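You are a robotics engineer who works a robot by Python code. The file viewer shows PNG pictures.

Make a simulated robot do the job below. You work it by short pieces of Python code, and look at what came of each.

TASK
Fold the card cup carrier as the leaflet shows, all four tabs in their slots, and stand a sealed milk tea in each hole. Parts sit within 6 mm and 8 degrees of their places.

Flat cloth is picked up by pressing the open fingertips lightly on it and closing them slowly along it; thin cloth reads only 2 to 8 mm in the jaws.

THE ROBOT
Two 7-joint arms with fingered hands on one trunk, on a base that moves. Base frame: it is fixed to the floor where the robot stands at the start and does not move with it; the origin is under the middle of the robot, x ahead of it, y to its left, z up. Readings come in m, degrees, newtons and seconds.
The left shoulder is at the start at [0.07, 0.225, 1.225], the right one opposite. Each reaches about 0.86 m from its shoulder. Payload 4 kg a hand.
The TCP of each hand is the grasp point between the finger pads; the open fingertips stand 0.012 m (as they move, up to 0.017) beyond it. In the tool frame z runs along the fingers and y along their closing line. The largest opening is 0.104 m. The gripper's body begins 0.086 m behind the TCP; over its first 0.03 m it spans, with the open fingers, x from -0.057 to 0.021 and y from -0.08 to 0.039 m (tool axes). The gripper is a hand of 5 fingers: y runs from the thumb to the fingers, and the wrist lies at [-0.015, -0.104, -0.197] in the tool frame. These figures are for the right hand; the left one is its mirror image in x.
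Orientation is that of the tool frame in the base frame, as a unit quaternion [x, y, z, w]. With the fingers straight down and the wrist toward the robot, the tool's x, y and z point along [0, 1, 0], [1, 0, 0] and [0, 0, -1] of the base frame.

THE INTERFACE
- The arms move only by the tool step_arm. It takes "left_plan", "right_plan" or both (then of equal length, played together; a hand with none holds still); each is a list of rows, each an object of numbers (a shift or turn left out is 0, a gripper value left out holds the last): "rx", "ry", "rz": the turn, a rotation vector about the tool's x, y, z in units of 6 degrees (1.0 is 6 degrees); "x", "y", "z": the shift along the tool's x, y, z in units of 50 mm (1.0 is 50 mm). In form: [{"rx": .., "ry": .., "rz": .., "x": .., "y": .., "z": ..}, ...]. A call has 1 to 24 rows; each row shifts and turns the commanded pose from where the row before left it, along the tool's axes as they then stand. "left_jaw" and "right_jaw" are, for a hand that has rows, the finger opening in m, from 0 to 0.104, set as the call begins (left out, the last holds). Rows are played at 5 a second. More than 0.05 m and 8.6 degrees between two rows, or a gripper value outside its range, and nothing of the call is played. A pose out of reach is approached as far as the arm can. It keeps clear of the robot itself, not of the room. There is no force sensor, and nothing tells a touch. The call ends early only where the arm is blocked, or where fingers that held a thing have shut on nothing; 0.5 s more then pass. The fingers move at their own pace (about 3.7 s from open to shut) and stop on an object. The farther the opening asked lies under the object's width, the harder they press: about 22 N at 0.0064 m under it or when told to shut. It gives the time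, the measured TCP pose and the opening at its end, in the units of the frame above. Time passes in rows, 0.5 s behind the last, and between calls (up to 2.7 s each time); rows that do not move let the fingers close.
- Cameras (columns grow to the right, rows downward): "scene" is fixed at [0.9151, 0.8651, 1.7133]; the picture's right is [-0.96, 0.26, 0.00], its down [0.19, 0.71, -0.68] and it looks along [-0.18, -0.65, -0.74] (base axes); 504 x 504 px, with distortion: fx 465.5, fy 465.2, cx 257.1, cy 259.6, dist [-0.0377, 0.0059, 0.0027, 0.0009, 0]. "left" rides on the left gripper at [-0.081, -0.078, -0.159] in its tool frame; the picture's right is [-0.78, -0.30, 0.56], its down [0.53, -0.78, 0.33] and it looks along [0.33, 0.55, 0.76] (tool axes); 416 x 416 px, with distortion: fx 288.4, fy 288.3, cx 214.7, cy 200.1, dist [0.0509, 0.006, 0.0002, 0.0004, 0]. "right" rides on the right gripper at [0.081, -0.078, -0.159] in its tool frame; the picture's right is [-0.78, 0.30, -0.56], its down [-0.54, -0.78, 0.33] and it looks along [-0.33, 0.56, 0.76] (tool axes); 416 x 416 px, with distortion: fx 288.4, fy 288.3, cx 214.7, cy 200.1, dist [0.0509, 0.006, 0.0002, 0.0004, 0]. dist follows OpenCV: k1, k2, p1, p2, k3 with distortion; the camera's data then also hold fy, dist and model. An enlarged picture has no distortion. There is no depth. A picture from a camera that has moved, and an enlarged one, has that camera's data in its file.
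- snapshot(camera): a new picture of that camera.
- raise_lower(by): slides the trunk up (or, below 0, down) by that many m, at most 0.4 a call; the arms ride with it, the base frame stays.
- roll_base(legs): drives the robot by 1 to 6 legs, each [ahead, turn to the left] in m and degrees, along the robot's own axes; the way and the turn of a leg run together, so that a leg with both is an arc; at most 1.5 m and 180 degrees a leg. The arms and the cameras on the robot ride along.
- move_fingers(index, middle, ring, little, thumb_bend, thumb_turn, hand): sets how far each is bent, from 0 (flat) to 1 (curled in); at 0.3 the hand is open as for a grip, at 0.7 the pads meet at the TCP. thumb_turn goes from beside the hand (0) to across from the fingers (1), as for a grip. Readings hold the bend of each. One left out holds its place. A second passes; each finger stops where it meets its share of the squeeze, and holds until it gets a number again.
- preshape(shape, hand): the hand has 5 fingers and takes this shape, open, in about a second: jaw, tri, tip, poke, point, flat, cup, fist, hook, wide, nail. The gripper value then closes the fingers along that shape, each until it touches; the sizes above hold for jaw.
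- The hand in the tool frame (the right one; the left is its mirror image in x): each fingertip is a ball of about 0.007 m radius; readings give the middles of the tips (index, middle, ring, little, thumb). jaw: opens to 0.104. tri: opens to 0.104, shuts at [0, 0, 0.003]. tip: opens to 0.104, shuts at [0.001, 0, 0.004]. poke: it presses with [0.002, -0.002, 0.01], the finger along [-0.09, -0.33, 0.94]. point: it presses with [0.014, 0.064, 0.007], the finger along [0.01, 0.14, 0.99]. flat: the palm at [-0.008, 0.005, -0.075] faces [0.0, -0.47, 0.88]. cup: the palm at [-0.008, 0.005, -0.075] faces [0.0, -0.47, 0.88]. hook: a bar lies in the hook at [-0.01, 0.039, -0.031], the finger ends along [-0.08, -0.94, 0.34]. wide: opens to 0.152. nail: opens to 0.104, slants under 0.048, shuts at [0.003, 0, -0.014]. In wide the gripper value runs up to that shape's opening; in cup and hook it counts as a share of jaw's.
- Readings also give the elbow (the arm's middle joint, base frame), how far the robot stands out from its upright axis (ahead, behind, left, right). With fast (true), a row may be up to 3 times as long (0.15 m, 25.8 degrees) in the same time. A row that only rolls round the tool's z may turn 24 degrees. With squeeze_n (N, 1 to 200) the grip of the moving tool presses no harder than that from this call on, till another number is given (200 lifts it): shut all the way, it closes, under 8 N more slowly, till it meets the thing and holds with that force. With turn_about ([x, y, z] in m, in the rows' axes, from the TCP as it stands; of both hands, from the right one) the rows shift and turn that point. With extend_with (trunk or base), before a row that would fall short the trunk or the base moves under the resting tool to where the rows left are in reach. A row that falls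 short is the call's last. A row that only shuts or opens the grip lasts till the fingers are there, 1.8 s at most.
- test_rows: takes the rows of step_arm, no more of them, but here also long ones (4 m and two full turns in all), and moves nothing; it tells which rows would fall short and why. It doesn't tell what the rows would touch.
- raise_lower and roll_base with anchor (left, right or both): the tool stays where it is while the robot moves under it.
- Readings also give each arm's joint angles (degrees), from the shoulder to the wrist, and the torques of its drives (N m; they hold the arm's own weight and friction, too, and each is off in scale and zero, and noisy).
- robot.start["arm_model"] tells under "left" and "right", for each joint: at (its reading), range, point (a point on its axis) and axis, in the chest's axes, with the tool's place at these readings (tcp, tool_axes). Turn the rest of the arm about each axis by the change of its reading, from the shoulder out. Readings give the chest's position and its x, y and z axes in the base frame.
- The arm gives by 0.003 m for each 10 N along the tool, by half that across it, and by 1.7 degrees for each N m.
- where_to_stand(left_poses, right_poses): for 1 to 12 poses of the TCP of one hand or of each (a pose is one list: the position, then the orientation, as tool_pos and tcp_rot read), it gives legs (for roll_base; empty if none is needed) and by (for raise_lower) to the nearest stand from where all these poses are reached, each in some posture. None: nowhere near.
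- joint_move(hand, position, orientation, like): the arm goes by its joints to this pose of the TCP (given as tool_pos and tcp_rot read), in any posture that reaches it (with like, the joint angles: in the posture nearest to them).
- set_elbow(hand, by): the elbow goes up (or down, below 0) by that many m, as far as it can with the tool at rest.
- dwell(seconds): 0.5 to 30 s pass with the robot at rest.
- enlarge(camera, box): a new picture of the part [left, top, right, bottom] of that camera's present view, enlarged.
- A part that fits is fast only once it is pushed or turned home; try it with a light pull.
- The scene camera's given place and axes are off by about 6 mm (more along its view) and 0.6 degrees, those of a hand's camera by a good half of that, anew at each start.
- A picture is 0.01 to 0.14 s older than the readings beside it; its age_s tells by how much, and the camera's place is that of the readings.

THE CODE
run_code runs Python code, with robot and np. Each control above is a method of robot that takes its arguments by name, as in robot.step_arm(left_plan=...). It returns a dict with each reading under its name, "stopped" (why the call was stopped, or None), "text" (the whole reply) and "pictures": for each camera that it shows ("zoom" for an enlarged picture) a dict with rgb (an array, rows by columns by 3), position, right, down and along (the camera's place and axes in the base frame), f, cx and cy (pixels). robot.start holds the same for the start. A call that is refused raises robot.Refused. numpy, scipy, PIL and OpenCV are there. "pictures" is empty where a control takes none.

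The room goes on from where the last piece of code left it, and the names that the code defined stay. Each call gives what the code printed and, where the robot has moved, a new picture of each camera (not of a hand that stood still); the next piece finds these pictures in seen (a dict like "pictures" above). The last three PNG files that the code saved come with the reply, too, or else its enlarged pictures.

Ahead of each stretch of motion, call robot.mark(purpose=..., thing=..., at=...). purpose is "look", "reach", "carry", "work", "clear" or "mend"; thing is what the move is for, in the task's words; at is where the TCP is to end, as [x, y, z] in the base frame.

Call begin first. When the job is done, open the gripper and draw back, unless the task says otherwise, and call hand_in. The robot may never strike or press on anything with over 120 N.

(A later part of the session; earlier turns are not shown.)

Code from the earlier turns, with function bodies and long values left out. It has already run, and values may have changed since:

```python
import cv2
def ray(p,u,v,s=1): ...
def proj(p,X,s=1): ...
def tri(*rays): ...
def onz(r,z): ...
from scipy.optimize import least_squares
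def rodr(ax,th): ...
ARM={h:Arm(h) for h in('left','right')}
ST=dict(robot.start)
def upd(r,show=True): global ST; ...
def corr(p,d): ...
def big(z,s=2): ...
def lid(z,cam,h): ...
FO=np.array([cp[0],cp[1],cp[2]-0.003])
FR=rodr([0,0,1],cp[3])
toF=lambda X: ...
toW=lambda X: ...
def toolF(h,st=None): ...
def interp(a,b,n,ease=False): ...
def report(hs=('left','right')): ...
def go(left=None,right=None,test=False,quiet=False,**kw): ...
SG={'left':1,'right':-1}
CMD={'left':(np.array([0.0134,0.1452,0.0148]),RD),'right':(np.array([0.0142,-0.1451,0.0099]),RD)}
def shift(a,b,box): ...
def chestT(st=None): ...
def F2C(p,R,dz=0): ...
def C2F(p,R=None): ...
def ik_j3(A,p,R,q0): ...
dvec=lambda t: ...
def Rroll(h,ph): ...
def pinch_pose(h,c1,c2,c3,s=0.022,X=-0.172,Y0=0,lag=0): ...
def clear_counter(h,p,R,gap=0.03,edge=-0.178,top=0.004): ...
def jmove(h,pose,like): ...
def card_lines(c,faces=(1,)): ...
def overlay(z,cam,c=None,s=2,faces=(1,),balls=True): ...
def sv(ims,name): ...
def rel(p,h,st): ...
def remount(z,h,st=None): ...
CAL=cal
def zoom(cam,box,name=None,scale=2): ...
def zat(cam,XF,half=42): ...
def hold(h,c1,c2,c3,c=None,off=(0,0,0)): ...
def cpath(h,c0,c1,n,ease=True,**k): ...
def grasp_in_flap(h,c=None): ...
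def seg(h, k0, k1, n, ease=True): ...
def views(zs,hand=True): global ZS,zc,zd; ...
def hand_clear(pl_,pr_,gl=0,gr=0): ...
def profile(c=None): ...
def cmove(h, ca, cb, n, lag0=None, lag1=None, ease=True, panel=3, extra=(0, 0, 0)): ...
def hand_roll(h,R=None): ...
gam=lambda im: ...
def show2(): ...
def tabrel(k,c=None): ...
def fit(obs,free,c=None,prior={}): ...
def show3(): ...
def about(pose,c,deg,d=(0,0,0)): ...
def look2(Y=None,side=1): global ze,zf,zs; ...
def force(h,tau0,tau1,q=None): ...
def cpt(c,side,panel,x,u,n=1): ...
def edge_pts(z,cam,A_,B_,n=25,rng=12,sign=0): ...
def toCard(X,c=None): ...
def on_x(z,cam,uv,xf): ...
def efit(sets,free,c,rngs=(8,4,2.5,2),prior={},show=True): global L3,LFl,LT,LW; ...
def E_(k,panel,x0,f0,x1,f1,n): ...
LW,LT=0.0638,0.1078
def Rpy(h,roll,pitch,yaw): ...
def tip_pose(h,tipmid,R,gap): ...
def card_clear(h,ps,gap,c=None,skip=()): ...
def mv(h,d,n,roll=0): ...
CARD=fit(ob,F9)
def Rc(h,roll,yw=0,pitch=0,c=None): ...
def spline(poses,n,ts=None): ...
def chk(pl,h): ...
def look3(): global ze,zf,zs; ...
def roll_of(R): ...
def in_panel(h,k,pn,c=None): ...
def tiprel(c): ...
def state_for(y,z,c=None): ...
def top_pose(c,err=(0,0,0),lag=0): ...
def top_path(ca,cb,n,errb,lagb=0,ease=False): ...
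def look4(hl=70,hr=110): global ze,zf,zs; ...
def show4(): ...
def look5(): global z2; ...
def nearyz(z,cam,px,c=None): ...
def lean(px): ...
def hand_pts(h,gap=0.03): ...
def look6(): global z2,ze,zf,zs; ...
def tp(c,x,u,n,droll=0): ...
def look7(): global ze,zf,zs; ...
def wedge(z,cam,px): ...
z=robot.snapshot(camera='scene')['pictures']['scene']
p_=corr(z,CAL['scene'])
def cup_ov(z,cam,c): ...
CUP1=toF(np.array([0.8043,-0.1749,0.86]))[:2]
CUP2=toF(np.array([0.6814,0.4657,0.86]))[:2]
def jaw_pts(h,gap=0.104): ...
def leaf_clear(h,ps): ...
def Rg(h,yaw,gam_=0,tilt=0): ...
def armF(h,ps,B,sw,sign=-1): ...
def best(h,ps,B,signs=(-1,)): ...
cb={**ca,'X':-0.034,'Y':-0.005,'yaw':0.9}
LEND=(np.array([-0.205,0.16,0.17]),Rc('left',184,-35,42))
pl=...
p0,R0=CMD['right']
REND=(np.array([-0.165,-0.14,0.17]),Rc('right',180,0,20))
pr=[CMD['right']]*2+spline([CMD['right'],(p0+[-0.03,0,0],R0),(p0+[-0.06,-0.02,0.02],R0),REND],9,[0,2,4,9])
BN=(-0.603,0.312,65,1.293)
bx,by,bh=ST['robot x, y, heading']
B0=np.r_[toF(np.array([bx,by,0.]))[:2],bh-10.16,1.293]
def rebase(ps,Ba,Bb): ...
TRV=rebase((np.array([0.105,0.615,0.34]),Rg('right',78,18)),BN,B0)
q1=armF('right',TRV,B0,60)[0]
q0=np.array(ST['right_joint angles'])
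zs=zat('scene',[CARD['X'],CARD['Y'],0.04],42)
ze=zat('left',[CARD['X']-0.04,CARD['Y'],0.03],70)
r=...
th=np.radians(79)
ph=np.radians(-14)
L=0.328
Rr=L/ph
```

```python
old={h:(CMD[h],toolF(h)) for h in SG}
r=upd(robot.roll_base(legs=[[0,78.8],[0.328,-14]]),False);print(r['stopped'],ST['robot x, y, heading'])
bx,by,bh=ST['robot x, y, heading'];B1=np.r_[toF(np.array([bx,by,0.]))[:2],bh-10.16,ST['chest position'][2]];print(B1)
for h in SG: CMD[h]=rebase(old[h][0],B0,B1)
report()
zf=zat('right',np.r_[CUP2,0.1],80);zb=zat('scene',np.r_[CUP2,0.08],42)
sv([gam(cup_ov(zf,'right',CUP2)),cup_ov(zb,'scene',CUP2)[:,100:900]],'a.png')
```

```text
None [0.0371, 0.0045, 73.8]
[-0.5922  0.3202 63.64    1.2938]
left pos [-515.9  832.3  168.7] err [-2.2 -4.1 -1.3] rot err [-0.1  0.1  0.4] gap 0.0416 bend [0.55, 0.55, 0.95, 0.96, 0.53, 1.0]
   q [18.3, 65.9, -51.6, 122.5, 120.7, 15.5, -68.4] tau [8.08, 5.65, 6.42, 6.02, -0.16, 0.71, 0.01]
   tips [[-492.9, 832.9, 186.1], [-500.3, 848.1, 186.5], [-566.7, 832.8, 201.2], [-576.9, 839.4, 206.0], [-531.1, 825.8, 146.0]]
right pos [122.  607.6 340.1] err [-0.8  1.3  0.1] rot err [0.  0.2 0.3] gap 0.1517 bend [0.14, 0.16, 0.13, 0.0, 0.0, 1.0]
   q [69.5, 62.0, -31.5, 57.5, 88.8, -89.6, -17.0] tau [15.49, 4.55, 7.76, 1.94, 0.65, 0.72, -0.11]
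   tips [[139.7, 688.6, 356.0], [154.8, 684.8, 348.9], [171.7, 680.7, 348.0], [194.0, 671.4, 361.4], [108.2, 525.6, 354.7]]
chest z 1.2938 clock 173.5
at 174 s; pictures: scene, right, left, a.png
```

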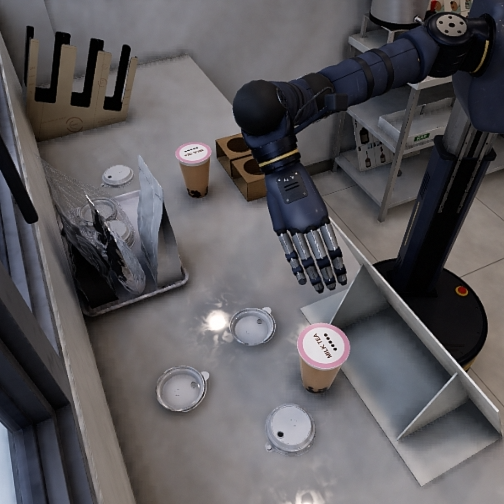

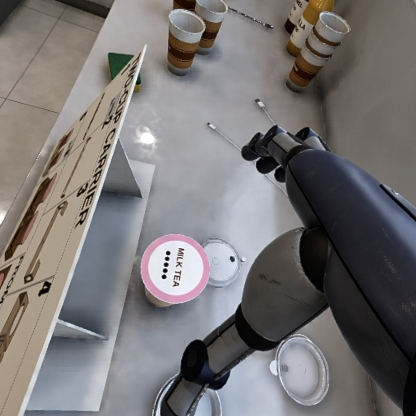

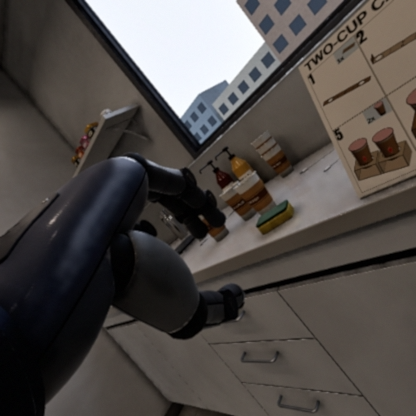

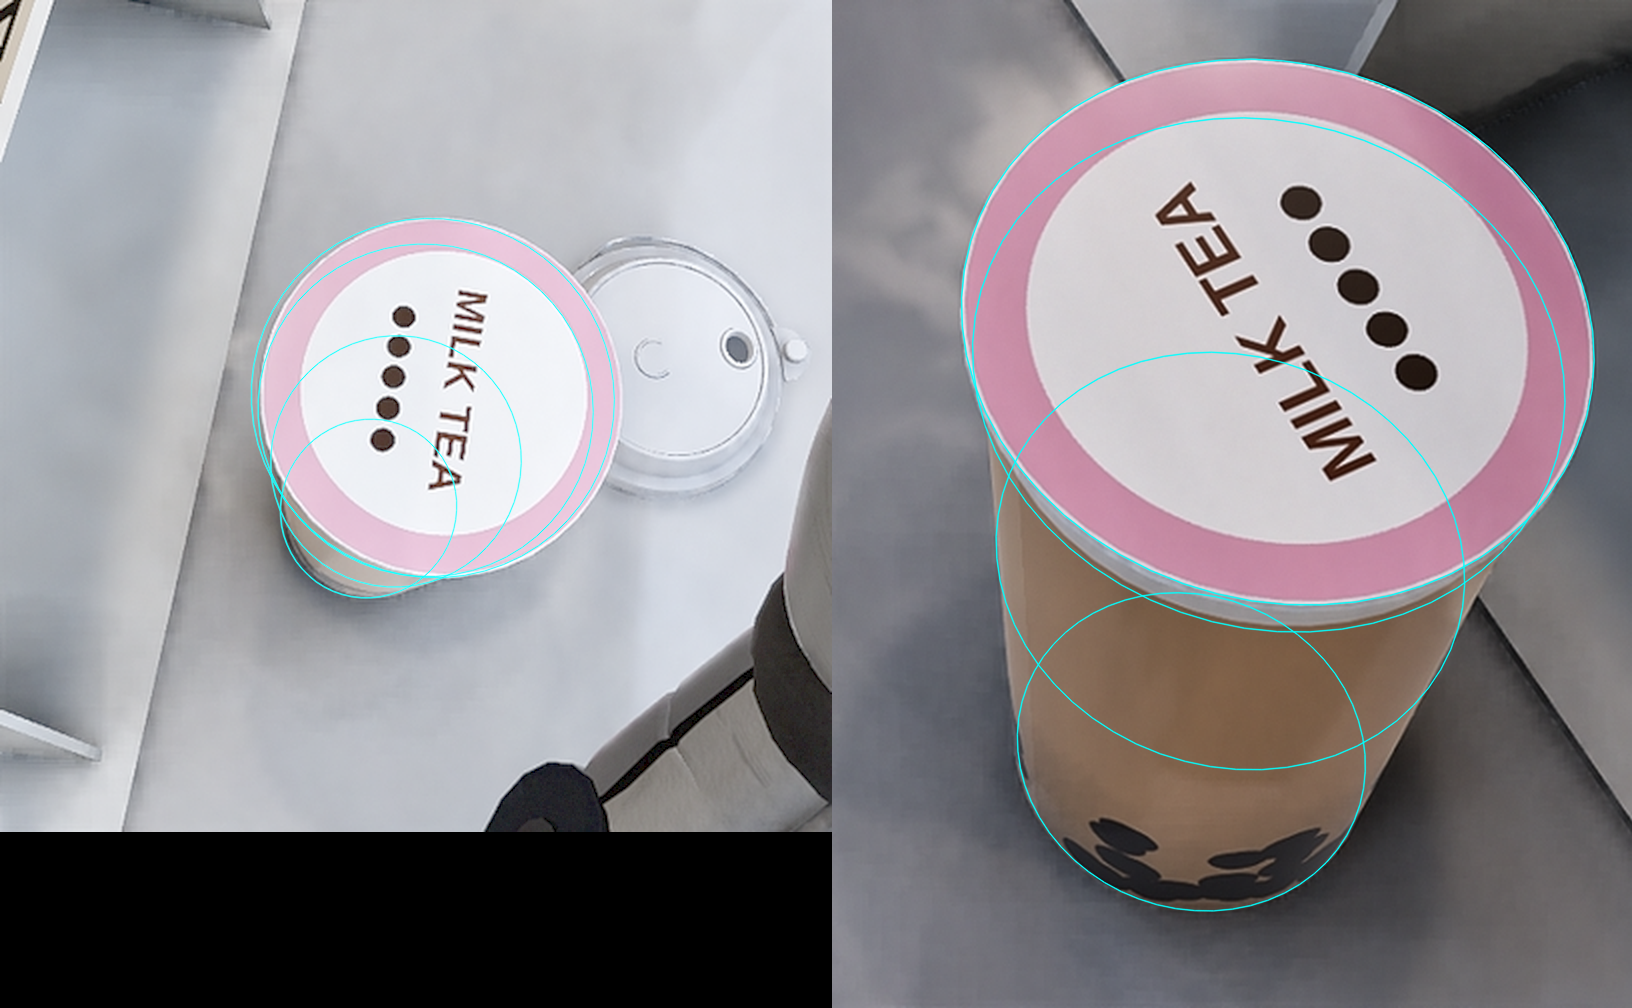

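```python
c2h,rr=lid(zf,'right',0.994);print(toF(np.r_[c2h,0.86]),rr)
zr=remount(dict(seen['right']),'right');pr_=corr(zr,CAL['right'])
X,res=tri(ray(pr_,146,45),ray(p_,997/2,822/2));print('leaflet top far',toF(X),res)
CARD.update(gR=0.3,gL=-1.6)
zs=zat('scene',[CARD['X'],CARD['Y'],0.04],42)
HL=cpt(CARD,'L',2,0,LT/2)[:2];HR=cpt(CARD,'R',2,0,LT/2)[:2];print(HL,HR)
for g in(45,55,65):
  for y in(20,30,40,50):
    ps=(np.r_[CUP2,0.113],Rg('right',y,g));print(g,y,round(leaf_clear('right',ps)*1000),best('right',ps,B1),best('right',(ps[0]+[0,0,0.1],ps[1]),B1))
for y in(10,-10,-30):
    print(y,[best('right',(np.r_[P,z],Rg('right',y,55)),B1) for P in(HL,HR,CUP1) for z in(0.116,0.2)])
print(best('right',(np.array([0.09,0.35,0.2]),Rg('right',15,55)),B1))
```

```text
[0.1255 0.6611 0.0005] 0.046263899313175316
leaflet top far [0.0213 0.9116 0.2656] [np.float64(0.0016132893155168114), np.float64(0.0016132893155167782)]
[-0.0349  0.0535] [-0.033  -0.0656]
45 20 1 [(64, 90, 11, 80)] [(56, 90, 48, 88)]
45 30 30 [(70, 75, 35, 72)] [(64, 90, 68, 80)]
45 40 50 [(60, 60, 51, 62)] [(63, 60, 75, 71)]
45 50 66 [(47, 60, 57, 49)] [(55, 60, 84, 60)]
55 20 24 [(67, 90, 36, 77)] [(58, 90, 36, 86)]
55 30 45 [(65, 60, 58, 67)] [(66, 60, 59, 78)]
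55 40 66 [(53, 45, 66, 55)] [(59, 60, 77, 67)]
55 50 68 [(36, 60, 67, 38)] [(49, 60, 84, 53)]
65 20 35 [(65, 45, 55, 72)] [(60, 75, 33, 84)]
65 30 59 [(59, 45, 74, 61)] [(69, 45, 59, 74)]
65 40 67 [(45, 45, 79, 47)] [(59, 45, 73, 62)]
65 50 68 [(18, 60, 60, 20)] [(44, 45, 76, 46)]
10 [[(23, 45, 506, 75)], [(18, 45, 531, 84)], [(11, 45, 519, 29)], [(8, 45, 546, 45)], [], [(17, 30, 456, 22)]]
-10 [[(28, 30, 454, 91)], [(25, 30, 478, 99)], [(22, 30, 498, 59)], [(19, 30, 519, 69)], [(30, 30, 449, 50)], [(26, 30, 468, 61)]]
-30 [[(18, 30, 441, 106)], [(21, 30, 465, 114)], [(29, 30, 479, 80)], [(26, 30, 504, 88)], [(35, 30, 441, 75)], [(31, 30, 461, 84)]]
[(40, 30, 294, 102)]
at 174 s; pictures: 428_zoom.png
```

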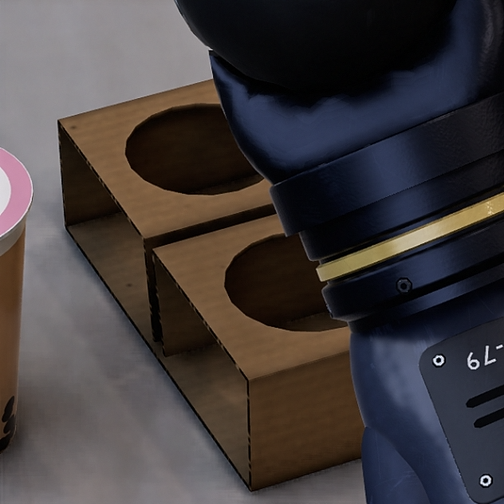

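```python
CUP2=np.array([0.1248,0.6610]);GZ=0.116
def gpose(c,z,yaw,f=0.001):
    R=Rg('right',yaw,55);a=R[:2,2]/np.linalg.norm(R[:2,2]);return (np.r_[np.array(c)+f*a,z],R)
G=gpose(CUP2,GZ,40);G=(G[0]-[-0.0008,0.0013,0],G[1])
pr=spline([CMD['right'],(G[0]-0.09*G[1][:,2]+[0,0,0.01],interp(CMD['right'],G,12)[10][1]),(G[0]-0.04*G[1][:,2],G[1]),(G[0]-0.008*G[1][:,2],G[1]),G],14,[0,8,10.5,13,14]);chk(pr,'right')
print([round(leaf_clear('right',b)*1000) for b in pr])
r=go(right=pr,test=True)
if 'every row is in reach' in r['text'] and min(leaf_clear('right',b) for b in pr)>0.04:
    robot.mark(purpose='reach',thing='sealed milk tea behind the leaflet',at=toW(G[0]).tolist())
    go(right=pr,right_jaw=0.116)
    zf=zat('right',np.r_[CUP2,0.11],140);zb=zat('scene',np.r_[CUP2,0.1],60)
    print(toF(np.r_[lid(zf,'right',0.994)[0],0.86]),toF(np.r_[lid(zb,'scene',0.994)[0],0.86]))
    sv([gam(cup_ov(zf,'right',CUP2)),cup_ov(zb,'scene',CUP2)[100:932,50:900]],'a.png')
```

```text
right max step mm 0.0286 deg 8.7
[94, 92, 94, 97, 103, 110, 117, 115, 102, 86, 77, 73, 70, 68]
every row is in reach
right fingertips at the last pose, as now bent (base frame): [[0.74, 0.527, 0.989], [0.747, 0.521, 0.974], [0.757, 0.513, 0.962], [0.775, 0.491, 0.96], [0.637, 0.396, 0.985]]
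Traceback (most recent call last):
  File "code125", line 11, in <module>
    go(right=pr,right_jaw=0.116)
    ~~^^^^^^^^^^^^^^^^^^^^^^^^^^
  File "code15", line 39, in go
    r=upd(robot.step_arm(**args),False)
          ~~~~~~~~~~~~~~^^^^^^^^
Refused: row 1 steps farther than a row can; nothing moved
at 174 s; pictures: scene
```

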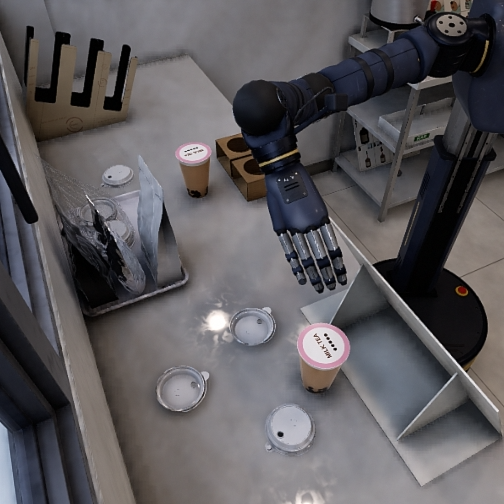

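```python
pr=spline([CMD['right'],(G[0]-0.09*G[1][:,2]+[0,0,0.01],interp(CMD['right'],G,12)[10][1]),(G[0]-0.04*G[1][:,2],G[1]),(G[0]-0.008*G[1][:,2],G[1]),G],15,[0,8,10.5,13,14]);chk(pr,'right')
robot.mark(purpose='reach',thing='sealed milk tea behind the leaflet',at=toW(G[0]).tolist())
go(right=pr,right_jaw=0.116)
zf=zat('right',np.r_[CUP2,0.11],140);zb=zat('scene',np.r_[CUP2,0.1],60)
print(toF(np.r_[lid(zf,'right',0.994)[0],0.86]),toF(np.r_[lid(zb,'scene',0.994)[0],0.86]))
sv([gam(cup_ov(zf,'right',CUP2)),cup_ov(zb,'scene',CUP2)[100:932,50:900]],'a.png')
```

```text
right max step mm 0.0268 deg 8.1
left pos [-515.8  832.9  167.7] err [-2.1 -3.5 -2.3] rot err [-0.1  0.1  0.4] gap 0.0416 bend [0.55, 0.55, 0.95, 0.96, 0.53, 1.0]
   q [18.7, 66.0, -51.8, 122.6, 121.2, 15.6, -68.7] tau [7.18, 5.56, 6.73, 5.53, -0.25, 0.59, 0.08]
   tips [[-492.8, 833.5, 185.1], [-500.2, 848.7, 185.5], [-566.6, 833.4, 200.2], [-576.8, 840.0, 205.0], [-531.0, 826.4, 145.0]]
right pos [123.4 663.4 115.2] err [-1.5  2.9 -0.8] rot err [0.2 0.1 0.3] gap 0.1144 bend [0.27, 0.27, 0.26, 0.23, 0.18, 0.97]
   q [27.3, 52.3, -14.0, 53.6, 111.0, -47.5, -4.4] tau [13.17, 10.82, 8.2, 2.46, 0.75, 0.37, -0.17]
   tips [[170.1, 706.9, 120.1], [177.1, 701.3, 105.5], [185.0, 692.7, 94.3], [199.1, 670.9, 93.5], [74.2, 621.1, 115.2]]
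chest z 1.2939 clock 177.2
Traceback (most recent call last):
  File "code126", line 6, in <module>
    print(toF(np.r_[lid(zf,'right',0.994)[0],0.86]),toF(np.r_[lid(zb,'scene',0.994)[0],0.86]))
                    ~~~^^^^^^^^^^^^^^^^^^
  File "code14", line 22, in lid
    cs,_=cv2.findContours(m,cv2.RETR_EXTERNAL,cv2.CHAIN_APPROX_NONE);c=max(cs,key=cv2.contourArea)[:,0]
                                                                       ~~~^^^^^^^^^^^^^^^^^^^^^^^^
ValueError: max() iterable argument is empty
at 177 s; pictures: scene, right, 433_zoom.png, 434_zoom.png
```

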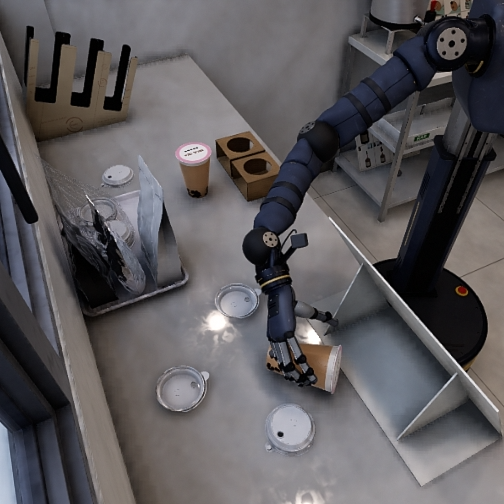

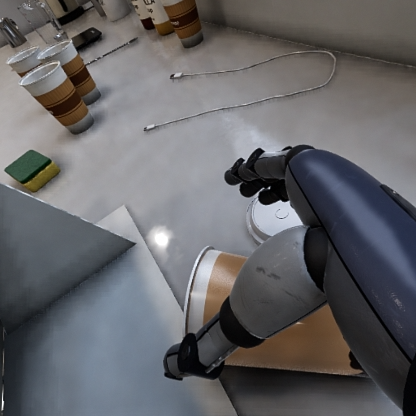

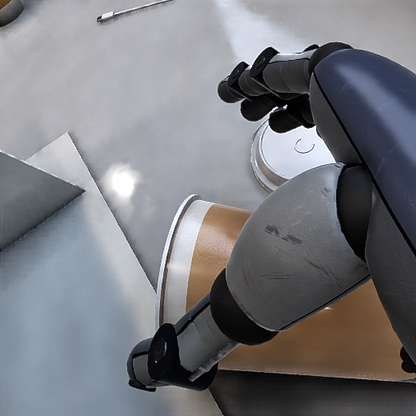

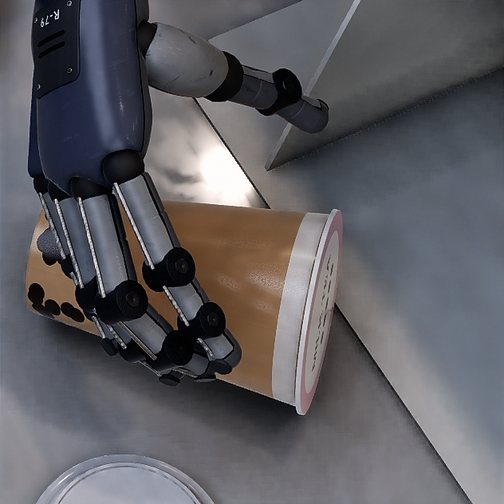

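```python
print(ST['text'][:1500])
sv([gam(cup_ov(zf,'right',CUP2)),cup_ov(zb,'scene',CUP2)[0:932,50:900]],'a.png')
zS=robot.snapshot(camera='scene')['pictures']['scene']
sv([gam(big(z))[400:1008,250:1008],gam(big(zS))[400:1008,250:1008]],'b.png')
zR=remount(dict(robot.snapshot(camera='right')['pictures']['right']),'right');zL=remount(dict(robot.snapshot(camera='left')['pictures']['left']),'left')
sv([gam(big(zL)),gam(big(zR))],'c.png')
```

```text
clock: 177.2
left_tool_pos: [0.0219, 0.5227, 1.0272]
left_tcp_rot: [0.416, 0.814, 0.373, 0.159]
left_finger_gap: 0.0416
left_shape: tri
left_bend: [0.55, 0.55, 0.95, 0.96, 0.53, 1.0]
left_fingertips: [[-0.009, 0.0272, 0.0033], [0.0079, 0.0271, 0.0039], [0.0251, -0.0071, -0.0544], [0.0359, -0.0081, -0.0617], [-0.0001, -0.0279, 0.003]]
left_joint angles: [18.7, 66.0, -51.8, 122.6, 121.2, 15.6, -68.7]
left_joint torques: [7.18, 5.56, 6.73, 5.53, -0.25, 0.59, 0.08]
left_elbow: [-0.4269, 0.2685, 1.1545]
right_tool_pos: [0.681, 0.4686, 0.9747]
right_tcp_rot: [0.3, 0.834, 0.157, -0.436]
right_finger_gap: 0.1144
right_shape: wide
right_bend: [0.27, 0.27, 0.26, 0.23, 0.18, 0.97]
right_fingertips: [[0.0058, 0.0638, -0.0003], [-0.0112, 0.0655, 0.0008], [-0.0271, 0.0659, -0.0024], [-0.0425, 0.0626, -0.0231], [-0.0002, -0.0649, -0.0004]]
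right_joint angles: [27.3, 52.3, -14.0, 53.6, 111.0, -47.5, -4.4]
right_joint torques: [13.17, 10.82, 8.2, 2.46, 0.75, 0.37, -0.17]
right_elbow: [0.5488, 0.045, 1.1223]
right joints allow a turn about the tool's z of: [90.0, -30.0]
trunk travel left (down, up): [-0.789, 0.151]
robot x, y, heading: [0.0371, 0.0044, 73.8]
stands out: [0.698, 0.27, 0.596, 0.667]
chest position: [0.0361, 0.0019, 1.2939]
chest axes: [[0.2772, 0.9608, -0.0003], [-0.9608, 0.2772, 0.0001], [0.0002, 0.0002, 1.0]]
at 177 s; pictures: a.png, b.png, c.png
```

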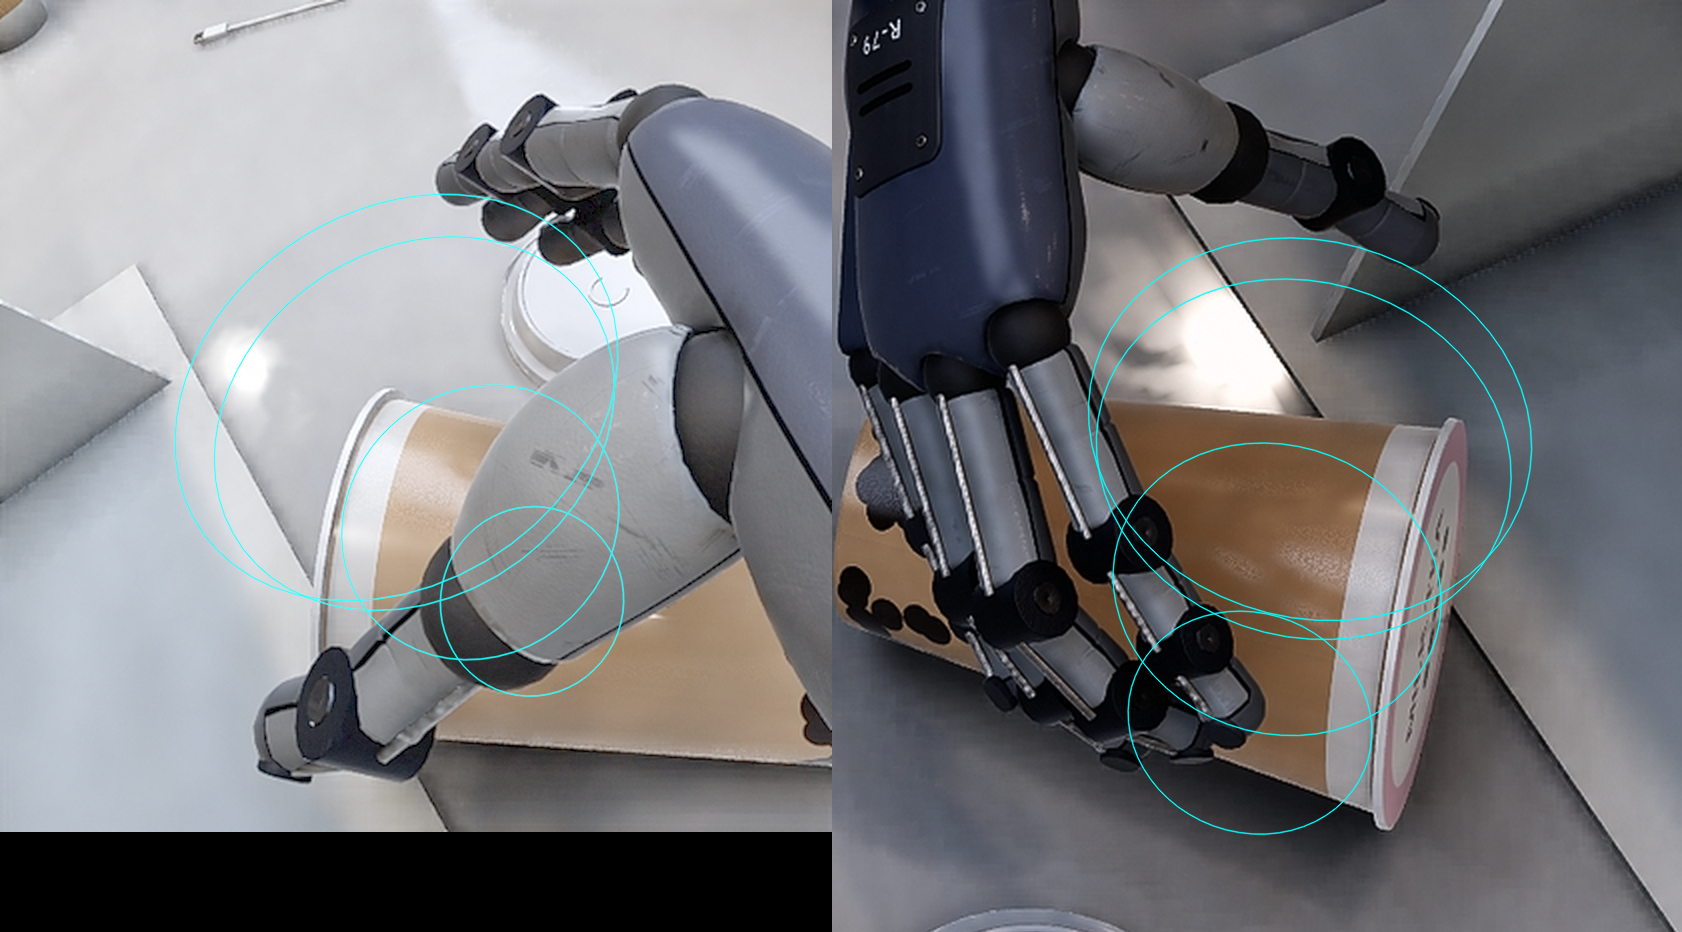

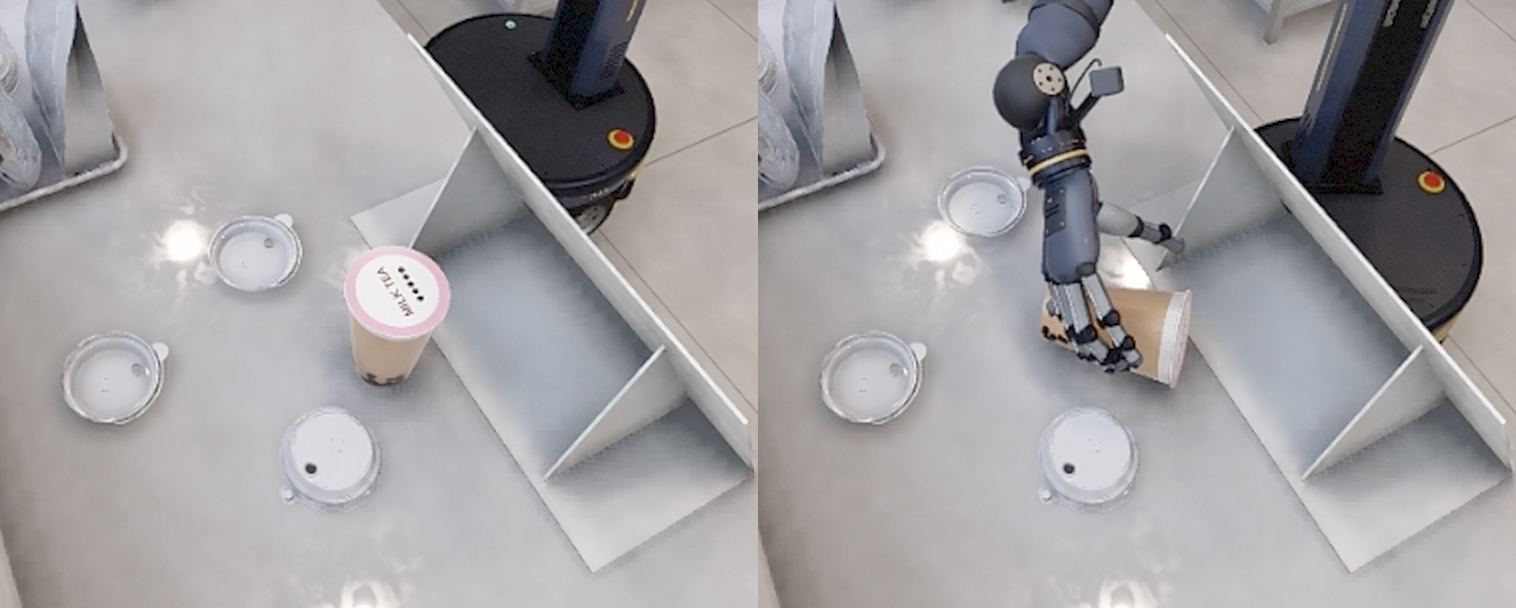

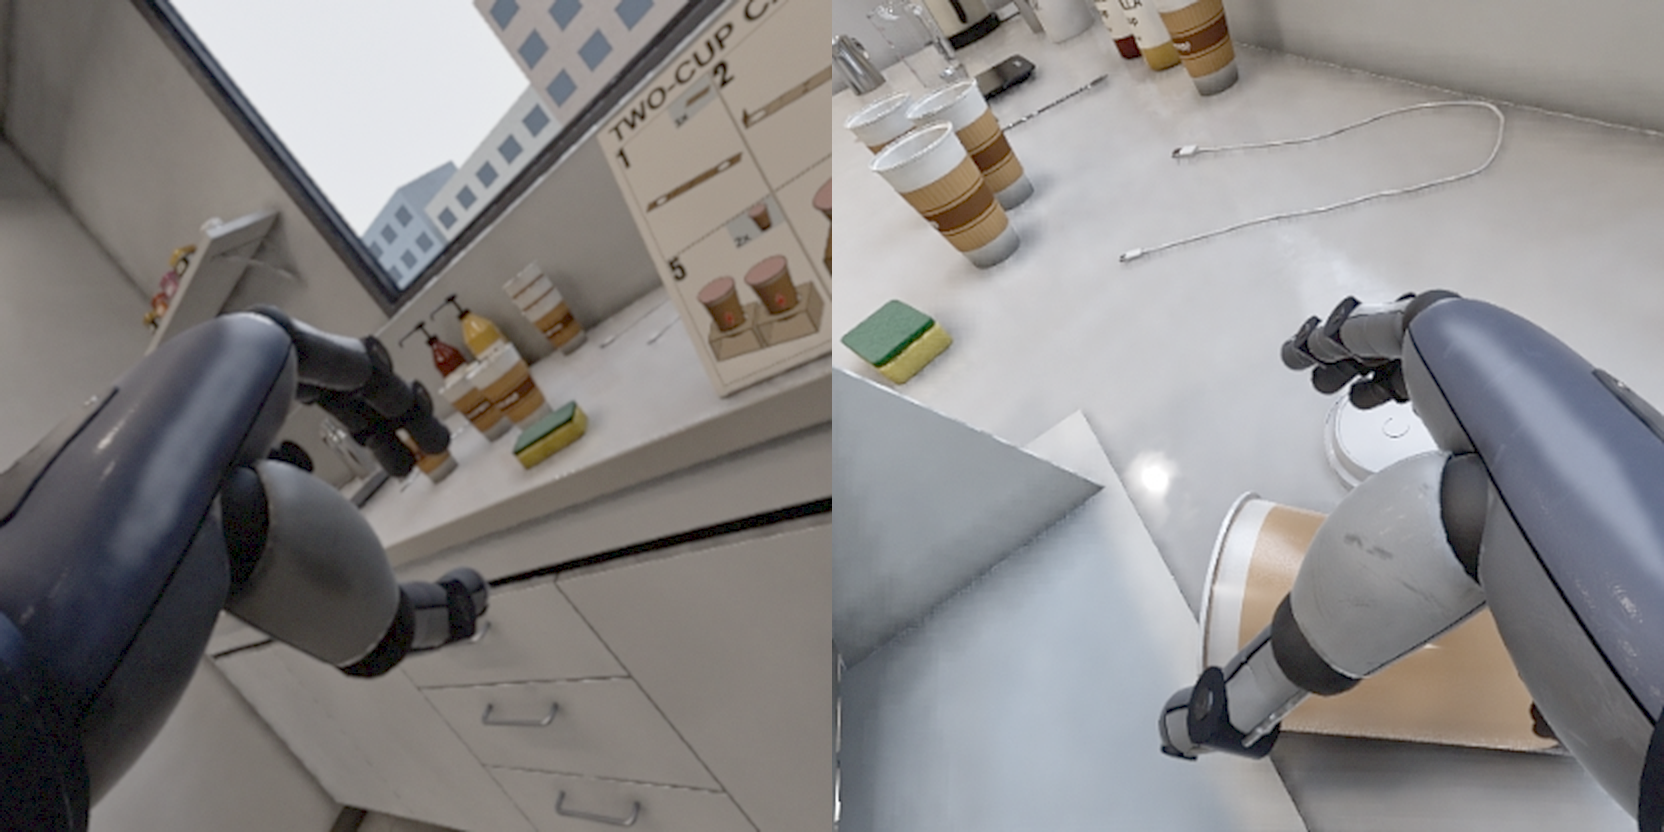

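```python
LID0=toF(onz(ray(p_,505/2,653/2),FO[2]+0.012));LID1=toF(onz(ray(p_,474/2,602/2),FO[2]+0.012));T0=toF(onz(ray(p_,533/2,621/2),FO[2]+0.014));T1=toF(onz(ray(p_,(1026-508)/2,584/2),FO[2]+0.014))
print(LID0,LID1,np.linalg.norm(LID1-LID0),np.degrees(np.arctan2(*(T0-LID0)[1::-1])),np.degrees(np.arctan2(*(T1-LID1)[1::-1])))
print('other lids',toF(onz(ray(p_,581/2,858/2),FO[2]+0.008)),toF(onz(ray(p_,362/2,778/2),FO[2]+0.012)))
def cup_dist(X,c,ax=np.array([0,0,1.])):
    d=X-c;h=d@ax;r=np.linalg.norm(d-h[:,None]*ax,axis=1);prof=np.array([[rr,0] for rr in np.linspace(0,0.03,12)]+[[0.03+0.0148*t,0.131*t] for t in np.linspace(0,1,60)]+[[0.047,0.1315]]+[[rr,0.134] for rr in np.linspace(0,0.047,24)])
    D=np.linalg.norm(np.c_[r,h][:,None]-prof[None],axis=2).min(1);return np.where((h>0)&(h<0.134)&(r<0.03+0.113*h),-D,D)
for g in(0.116,0.10,0.09):
    H=jaw_pts('right',g);print(g,[(round(float(d.min())*1000),int(d.argmin())) for d in[cup_dist(b[0]+H[:,:3]@b[1].T,np.r_[CUP2,0.0005])-H[:,3] for b in pr[6:]]])
zb=zat('scene',[0.14,0.64,0.04],52);zl_=zat('scene',LID1,30);zf=zoom('right',[156,156,416,416])
sv([gam(big(zb))[100:932,:],gam(big(zl_))[200:832,200:832]],'a.png');sv([gam(big(zf))],'b.png')
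```

```text
[0.1874 0.4962 0.012 ] [0.19   0.4193 0.012 ] 0.0769615417958705 -152.31710493032844 -179.4331666101913
other lids [0.2183 0.7282 0.008 ] [0.3748 0.5683 0.012 ]
0.116 [(71, 1), (59, 1), (49, 1), (34, 1), (19, 0), (13, 0), (11, 0), (11, 10), (10, 5)]
0.1 [(68, 1), (56, 1), (45, 1), (28, 1), (13, 0), (5, 0), (3, 0), (4, 10), (4, 10)]
0.09 [(66, 1), (54, 1), (43, 1), (25, 1), (9, 2), (1, 0), (-2, 0), (-1, 10), (-1, 3)]
at 177 s; pictures: a.png, b.png
```

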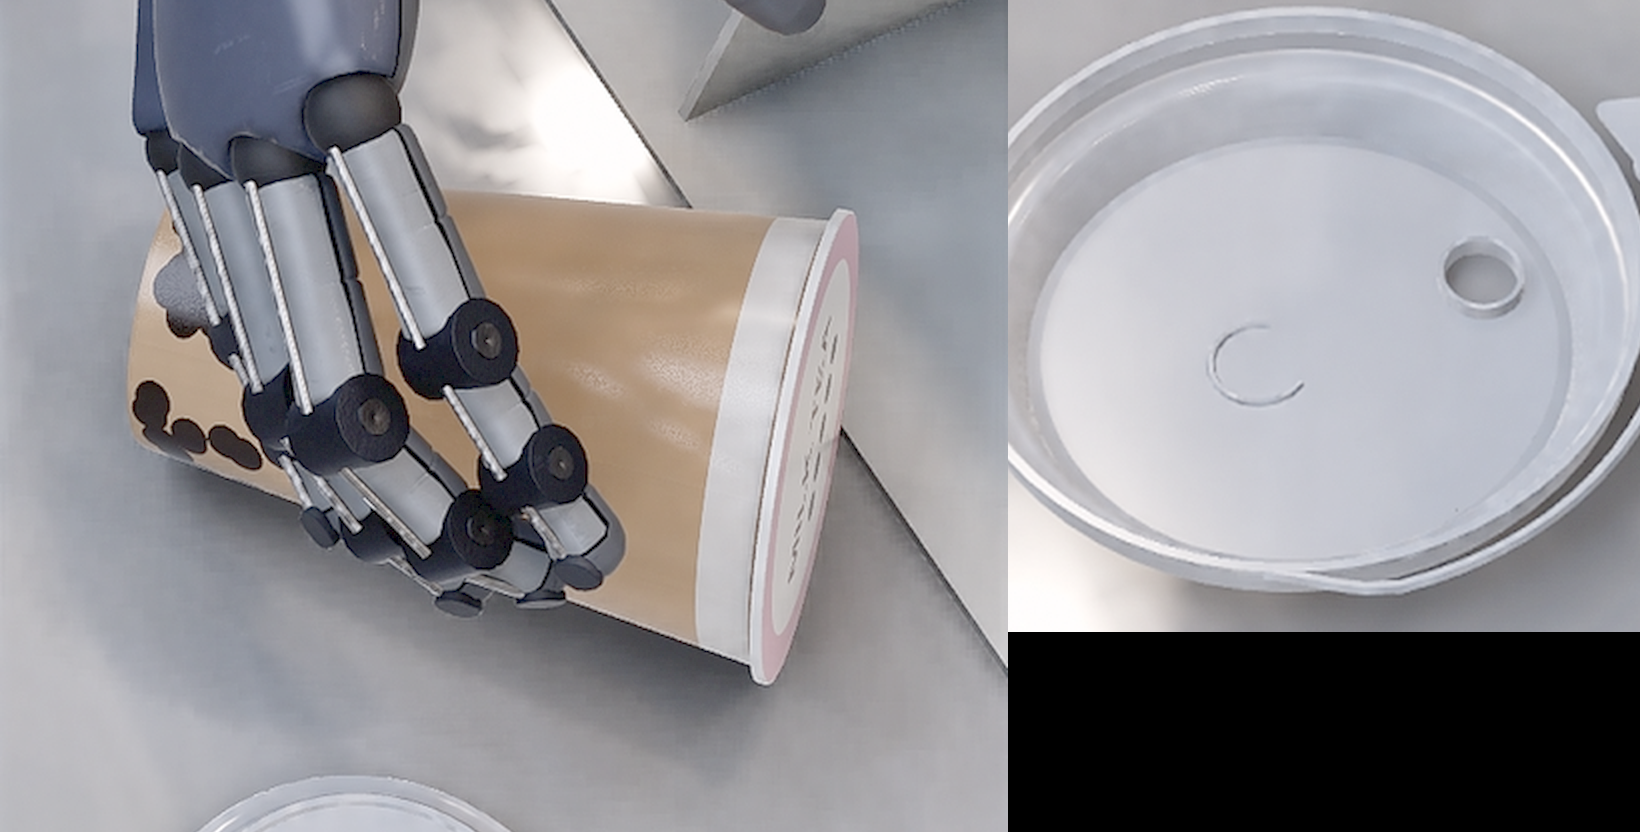

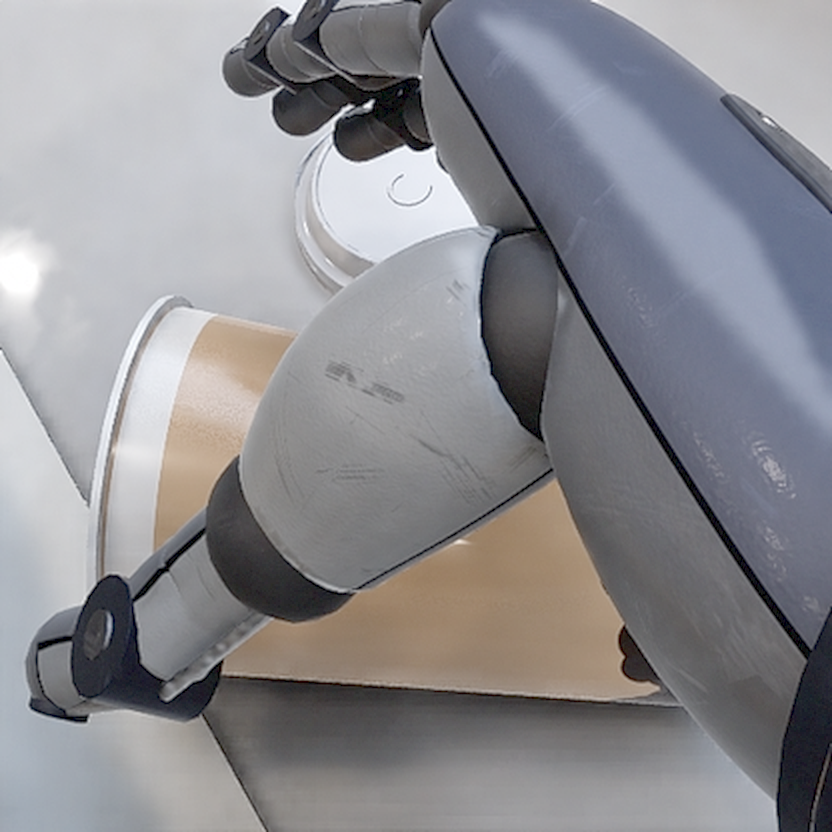

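```python
RB,RT,RR_,HC=0.0305,0.0445,0.047,0.134
def cup_axes(ax):
    e1=np.cross(ax,[0.3,0.2,0.93]) if abs(ax[2])<0.8 else np.cross(ax,[1,0,0]);e1/=np.linalg.norm(e1);return e1,np.cross(ax,e1)
def ring(c,ax,r_,h_,n=120):
    e1,e2=cup_axes(ax);t=np.linspace(0,2*np.pi,n);return c+h_*ax+r_*(np.cos(t)[:,None]*e1+np.sin(t)[:,None]*e2)
def cup_ov3(z,cam,c,ax):
    im=big(z);p=corr(z,CAL[cam])
    for r_,h_ in((RR_,HC),(RB,0),((RB+RT)/2,0.0655),(RT-0.001,0.1215)):
        cv2.polylines(im,[np.round(proj(p,toW(ring(c,ax,r_,h_)),2)*8).astype(np.int32)],False,(0,255,255),1,cv2.LINE_AA,3)
    return im
def rayF(z,cam,u,v):
    O,d=ray(corr(z,CAL[cam]),u/2,v/2);return toF(O),FR.T@d
def cup_res(c,ax,obs):
    r=[]
    for kind,z,cam,(u,v) in obs:
        O,d=rayF(z,cam,u,v)
        if kind=='side':
            t=np.linspace(-0.1,0.1,801)+((c+0.07*ax-O)@d);X=O+t[:,None]*d-c;h=X@ax;r.append((np.linalg.norm(X-h[:,None]*ax,axis=1)-RB-(RT-RB)*h/0.131).min())
        else:
            r_,h_={'rim':(RR_,HC),'tea':(RT-0.001,0.1215),'bot':(RB,0)}[kind];r.append(np.linalg.norm(np.cross(ring(c,ax,r_,h_,1500)-O,d),axis=1).min())
    return np.array(r)*1000
obs=[('rim',zb,'scene',p) for p in[(847,310),(768,784),(859,360),(836,570),(802,460),(762,690)]]+[('side',zb,'scene',p) for p in[(450,290),(770,315),(200,570),(700,745)]]+[('bot',zb,'scene',(127,480))]+[('side',zf,'right',p) for p in[(230,677),(660,705),(215,314),(290,330)]]+[('rim',zf,'right',p) for p in[(91,500),(128,352)]]
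axf=lambda a,e:np.array([np.cos(a)*np.cos(e),np.sin(a)*np.cos(e),np.sin(e)])
s_=least_squares(lambda x:np.r_[cup_res(x[:3],axf(x[3],x[4]),obs),(x[2]-0.031)/0.002,(x[4]-0.123)/0.02],[0.21,0.62,0.031,2.7,0.12],x_scale=[.001,.001,.001,.01,.01],diff_step=1e-3)
LC,LA=s_.x[:3],axf(*s_.x[3:]);print(LC,np.degrees(s_.x[3:]),s_.fun.round(1),LC+HC*LA)
sv([gam(cup_ov3(zb,'scene',LC,LA))[100:932,50:900],gam(cup_ov3(zf,'right',LC,LA))],'a.png')
```

```text
[0.1893 0.5859 0.0302] [136.5156   8.0477] [ 0.   0.4  0.6  0.9  0.9  0.1 -0.6 -0.1 -1.9 -1.2  0.9 -1.2 -1.4  0.2 -0.   2.   2.4 -0.4  0.9] [0.0931 0.6772 0.049 ]
at 177 s; pictures: a.png
```

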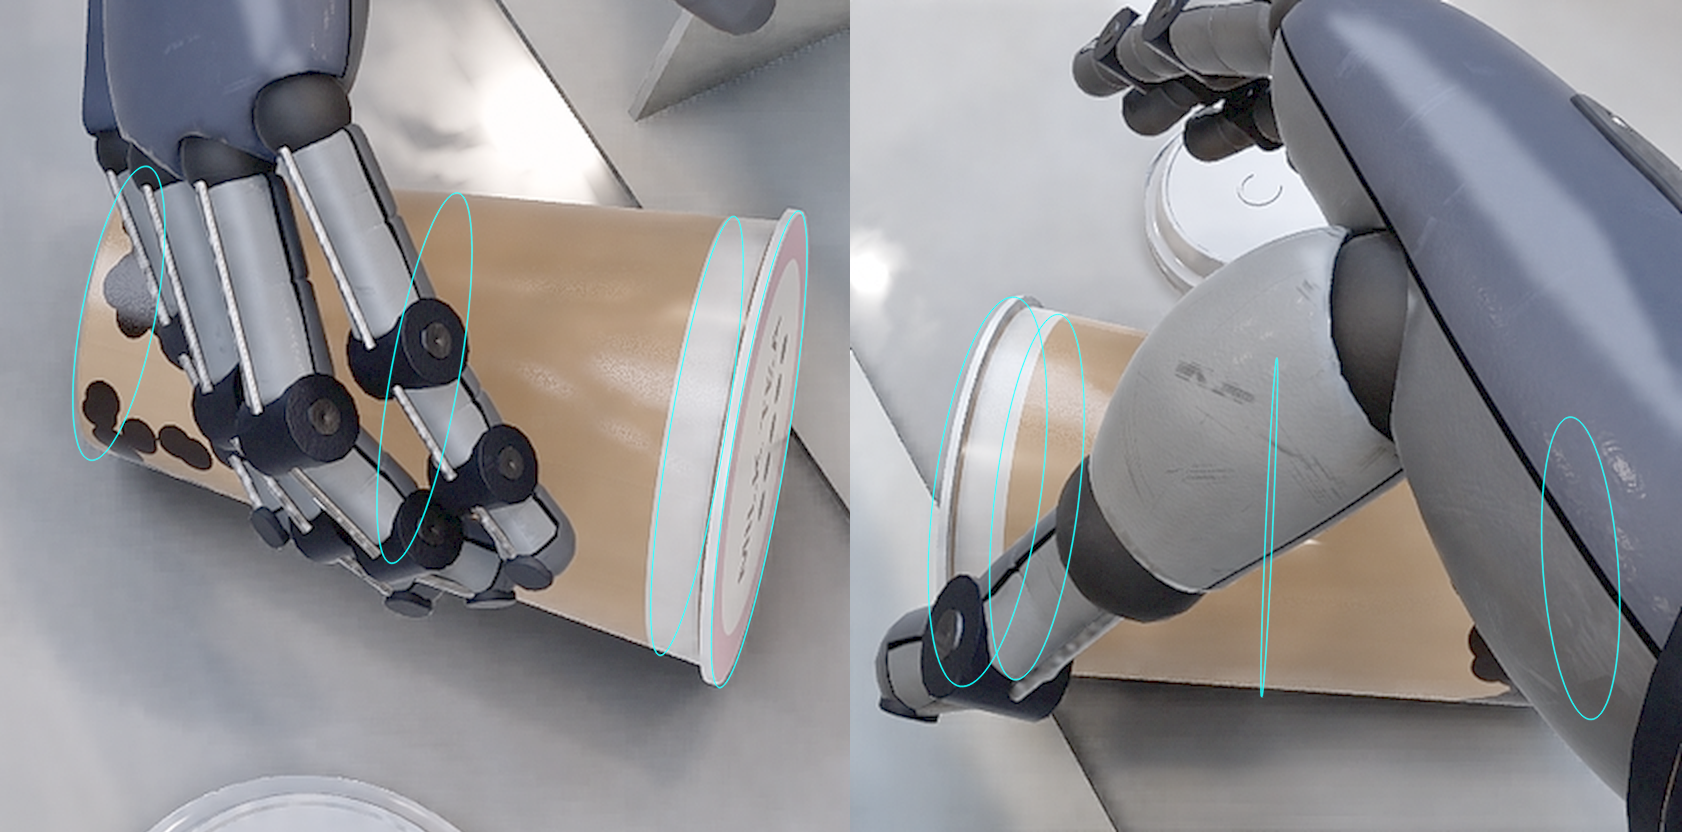

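```python
LC=LC+[0.0005,0.0005,0];dirh=np.r_[LA[:2]/np.linalg.norm(LA[:2]),0];e0_=np.arcsin(LA[2]);yaw0=np.degrees(np.arctan2(LA[1],LA[0]))-90
E=LC+RB*(np.sin(e0_)*dirh-[0,0,np.cos(e0_)]);HG=0.112
def right_state(s,g1=45,y1=27):
    e=e0_+(np.pi/2-e0_)*s;yw=yaw0+(y1-yaw0)*s;d=np.array([-np.sin(np.radians(yw)),np.cos(np.radians(yw)),0]);ax=np.cos(e)*d+[0,0,np.sin(e)];c=E-RB*(np.sin(e)*d-[0,0,np.cos(e)])
    R=Rg('right',yw,34+(g1-34)*s,3*(1-s));return c,ax,(c+HG*ax-R@[-0.001,0,0.003],R)
ERR=toolF('right')[0]-CMD['right'][0];print(ERR)
G=right_state(0)[2];Gc=(G[0]-ERR,G[1])
pr=spline([CMD['right'],(Gc[0]+[0.008,-0.002,0.052],interp(CMD['right'],Gc,10)[8][1]),(Gc[0]+[0.002,-0.002,0.028],Gc[1])],6,[0,4,6]);chk(pr,'right')
H=jaw_pts('right',0.116)
def cd(ps,c,ax,H=H,skip=()):
    d=cup_dist(ps[0]+H[:,:3]@ps[1].T,c,ax)-H[:,3];d[list(skip)]=9;return round(float(d.min())*1000),int(d.argmin())
for b in pr+[Gc]: b=(b[0]+ERR,b[1]);print(b[0],cd(b,LC,LA),round(leaf_clear('right',b)*1000),[(lambda r:None if r is None else (round(r[1]),round(r[2]*1000)))(armF('right',b,B1,sw)) for sw in(30,45,60)])
H2=jaw_pts('right',0.086);H2[7:10]=H[7:10]
for s in np.linspace(0,1,6): c,ax,b=right_state(s);print(b[0],c,cd(b,c,ax,H2,(0,1,2)),round(leaf_clear('right',b)*1000),[(lambda r:None if r is None else (round(r[1]),round(r[2]*1000)))(armF('right',b,B1,sw)) for sw in(30,45,60)])
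for sw in(30,45,60): print(sw,armF('right',toolF('right'),B1,sw)[0].round())
```

```text
[-0.0015  0.0029 -0.0008]
right max step mm 0.0146 deg 7.1
[0.1228 0.6622 0.1141] (35, 2) 60 [(52, 48), (55, 53), (55, 57)]
[0.1216 0.6612 0.111 ] (35, 2) 54 [(50, 37), (56, 43), (56, 48)]
[0.12   0.6605 0.1065] (34, 2) 47 [(49, 29), (56, 36), (57, 41)]
[0.1181 0.6603 0.101 ] (31, 7) 41 [(48, 24), (56, 30), (57, 36)]
[0.1155 0.6603 0.0912] (25, 7) 34 [(49, 22), (56, 27), (57, 32)]
[0.1121 0.6603 0.077 ] (18, 7) 29 [(50, 22), (57, 27), (57, 31)]
[0.1101 0.6623 0.049 ] (7, 15) 36 [(53, 23), (53, 31), (53, 35)]
[0.1101 0.6623 0.049 ] [0.1898 0.5864 0.0302] (1, 10) 36 [(53, 23), (53, 31), (53, 35)]
[0.127  0.6545 0.0772] [0.1953 0.5801 0.0278] (1, 10) 43 [(52, 34), (55, 39), (55, 43)]
[0.1469 0.6392 0.0993] [0.1992 0.5738 0.0231] (0, 10) 61 [(52, 48), (57, 55), (57, 60)]
[0.1675 0.6172 0.1136] [0.2014 0.5683 0.0166] (-1, 5) 81 [(53, 70), (57, 78), (57, 84)]
[0.1862 0.5903 0.119 ] [0.2017 0.5643 0.0087] (-2, 3) 96 [(54, 96), (57, 104), (57, 109)]
[0.2012 0.5609 0.1149] [0.2006 0.5622 0.    ] (-3, 3) 106 [(55, 123), (57, 130), (57, 135)]
30 [ 26.  40.  12.  54.  84. -60.  -2.]
45 [ 25.  46.  -0.  54.  97. -53.  -2.]
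60 [ 27.  53. -15.  54. 112. -47.  -4.]
at 177 s; pictures: none, as the robot has not moved
```

```python
pr=spline([CMD['right'],(Gc[0]+[0.010,-0.005,0.05],interp(CMD['right'],Gc,10)[7][1]),(Gc[0]+[0.004,-0.004,0.026],Gc[1])],6,[0,4,6])
robot.mark(purpose='mend',thing='sealed milk tea that tipped over',at=toW(G[0]).tolist())
go(right=pr,squeeze_n=12)
def lookc(c,ax,half=56):
    global zb,zf
    zb=zat('scene',c+0.085*ax,half);zf=zoom('right',[116,116,416,416])
    i1=cup_ov3(zb,'scene',c,ax);i2=cup_ov3(zf,'right',c,ax)
    sv([gam(i1)[88:920,88:920],gam(i2)],'a.png')
lookc(LC,LA)
```

```text
left pos [-515.8  833.   167.6] err [-2.1 -3.4 -2.4] rot err [-0.1  0.1  0.4] gap 0.0416 bend [0.55, 0.55, 0.95, 0.96, 0.53, 1.0]
   q [18.7, 66.0, -51.8, 122.6, 121.2, 15.6, -68.7] tau [7.69, 5.88, 6.61, 5.7, -0.24, 0.57, 0.09]
   tips [[-492.8, 833.6, 185.0], [-500.1, 848.8, 185.4], [-566.5, 833.5, 200.1], [-576.8, 840.1, 204.9], [-531.0, 826.5, 144.9]]
right pos [114.5 657.   76.3] err [-1.1  1.6  0.5] rot err [0.1 0.2 0.4] gap 0.1144 bend [0.27, 0.27, 0.26, 0.23, 0.18, 0.97]
   q [33.9, 54.7, -27.1, 56.8, 92.9, -48.6, 1.8] tau [14.17, 10.04, 8.62, 2.25, 0.4, 0.79, -0.09]
   tips [[154.7, 706.8, 76.4], [165.3, 698.5, 65.9], [176.3, 688.3, 59.6], [192.1, 669.6, 68.2], [70.5, 609.4, 79.9]]
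chest z 1.2939 clock 178.7
at 179 s; pictures: scene, right, a.png
```

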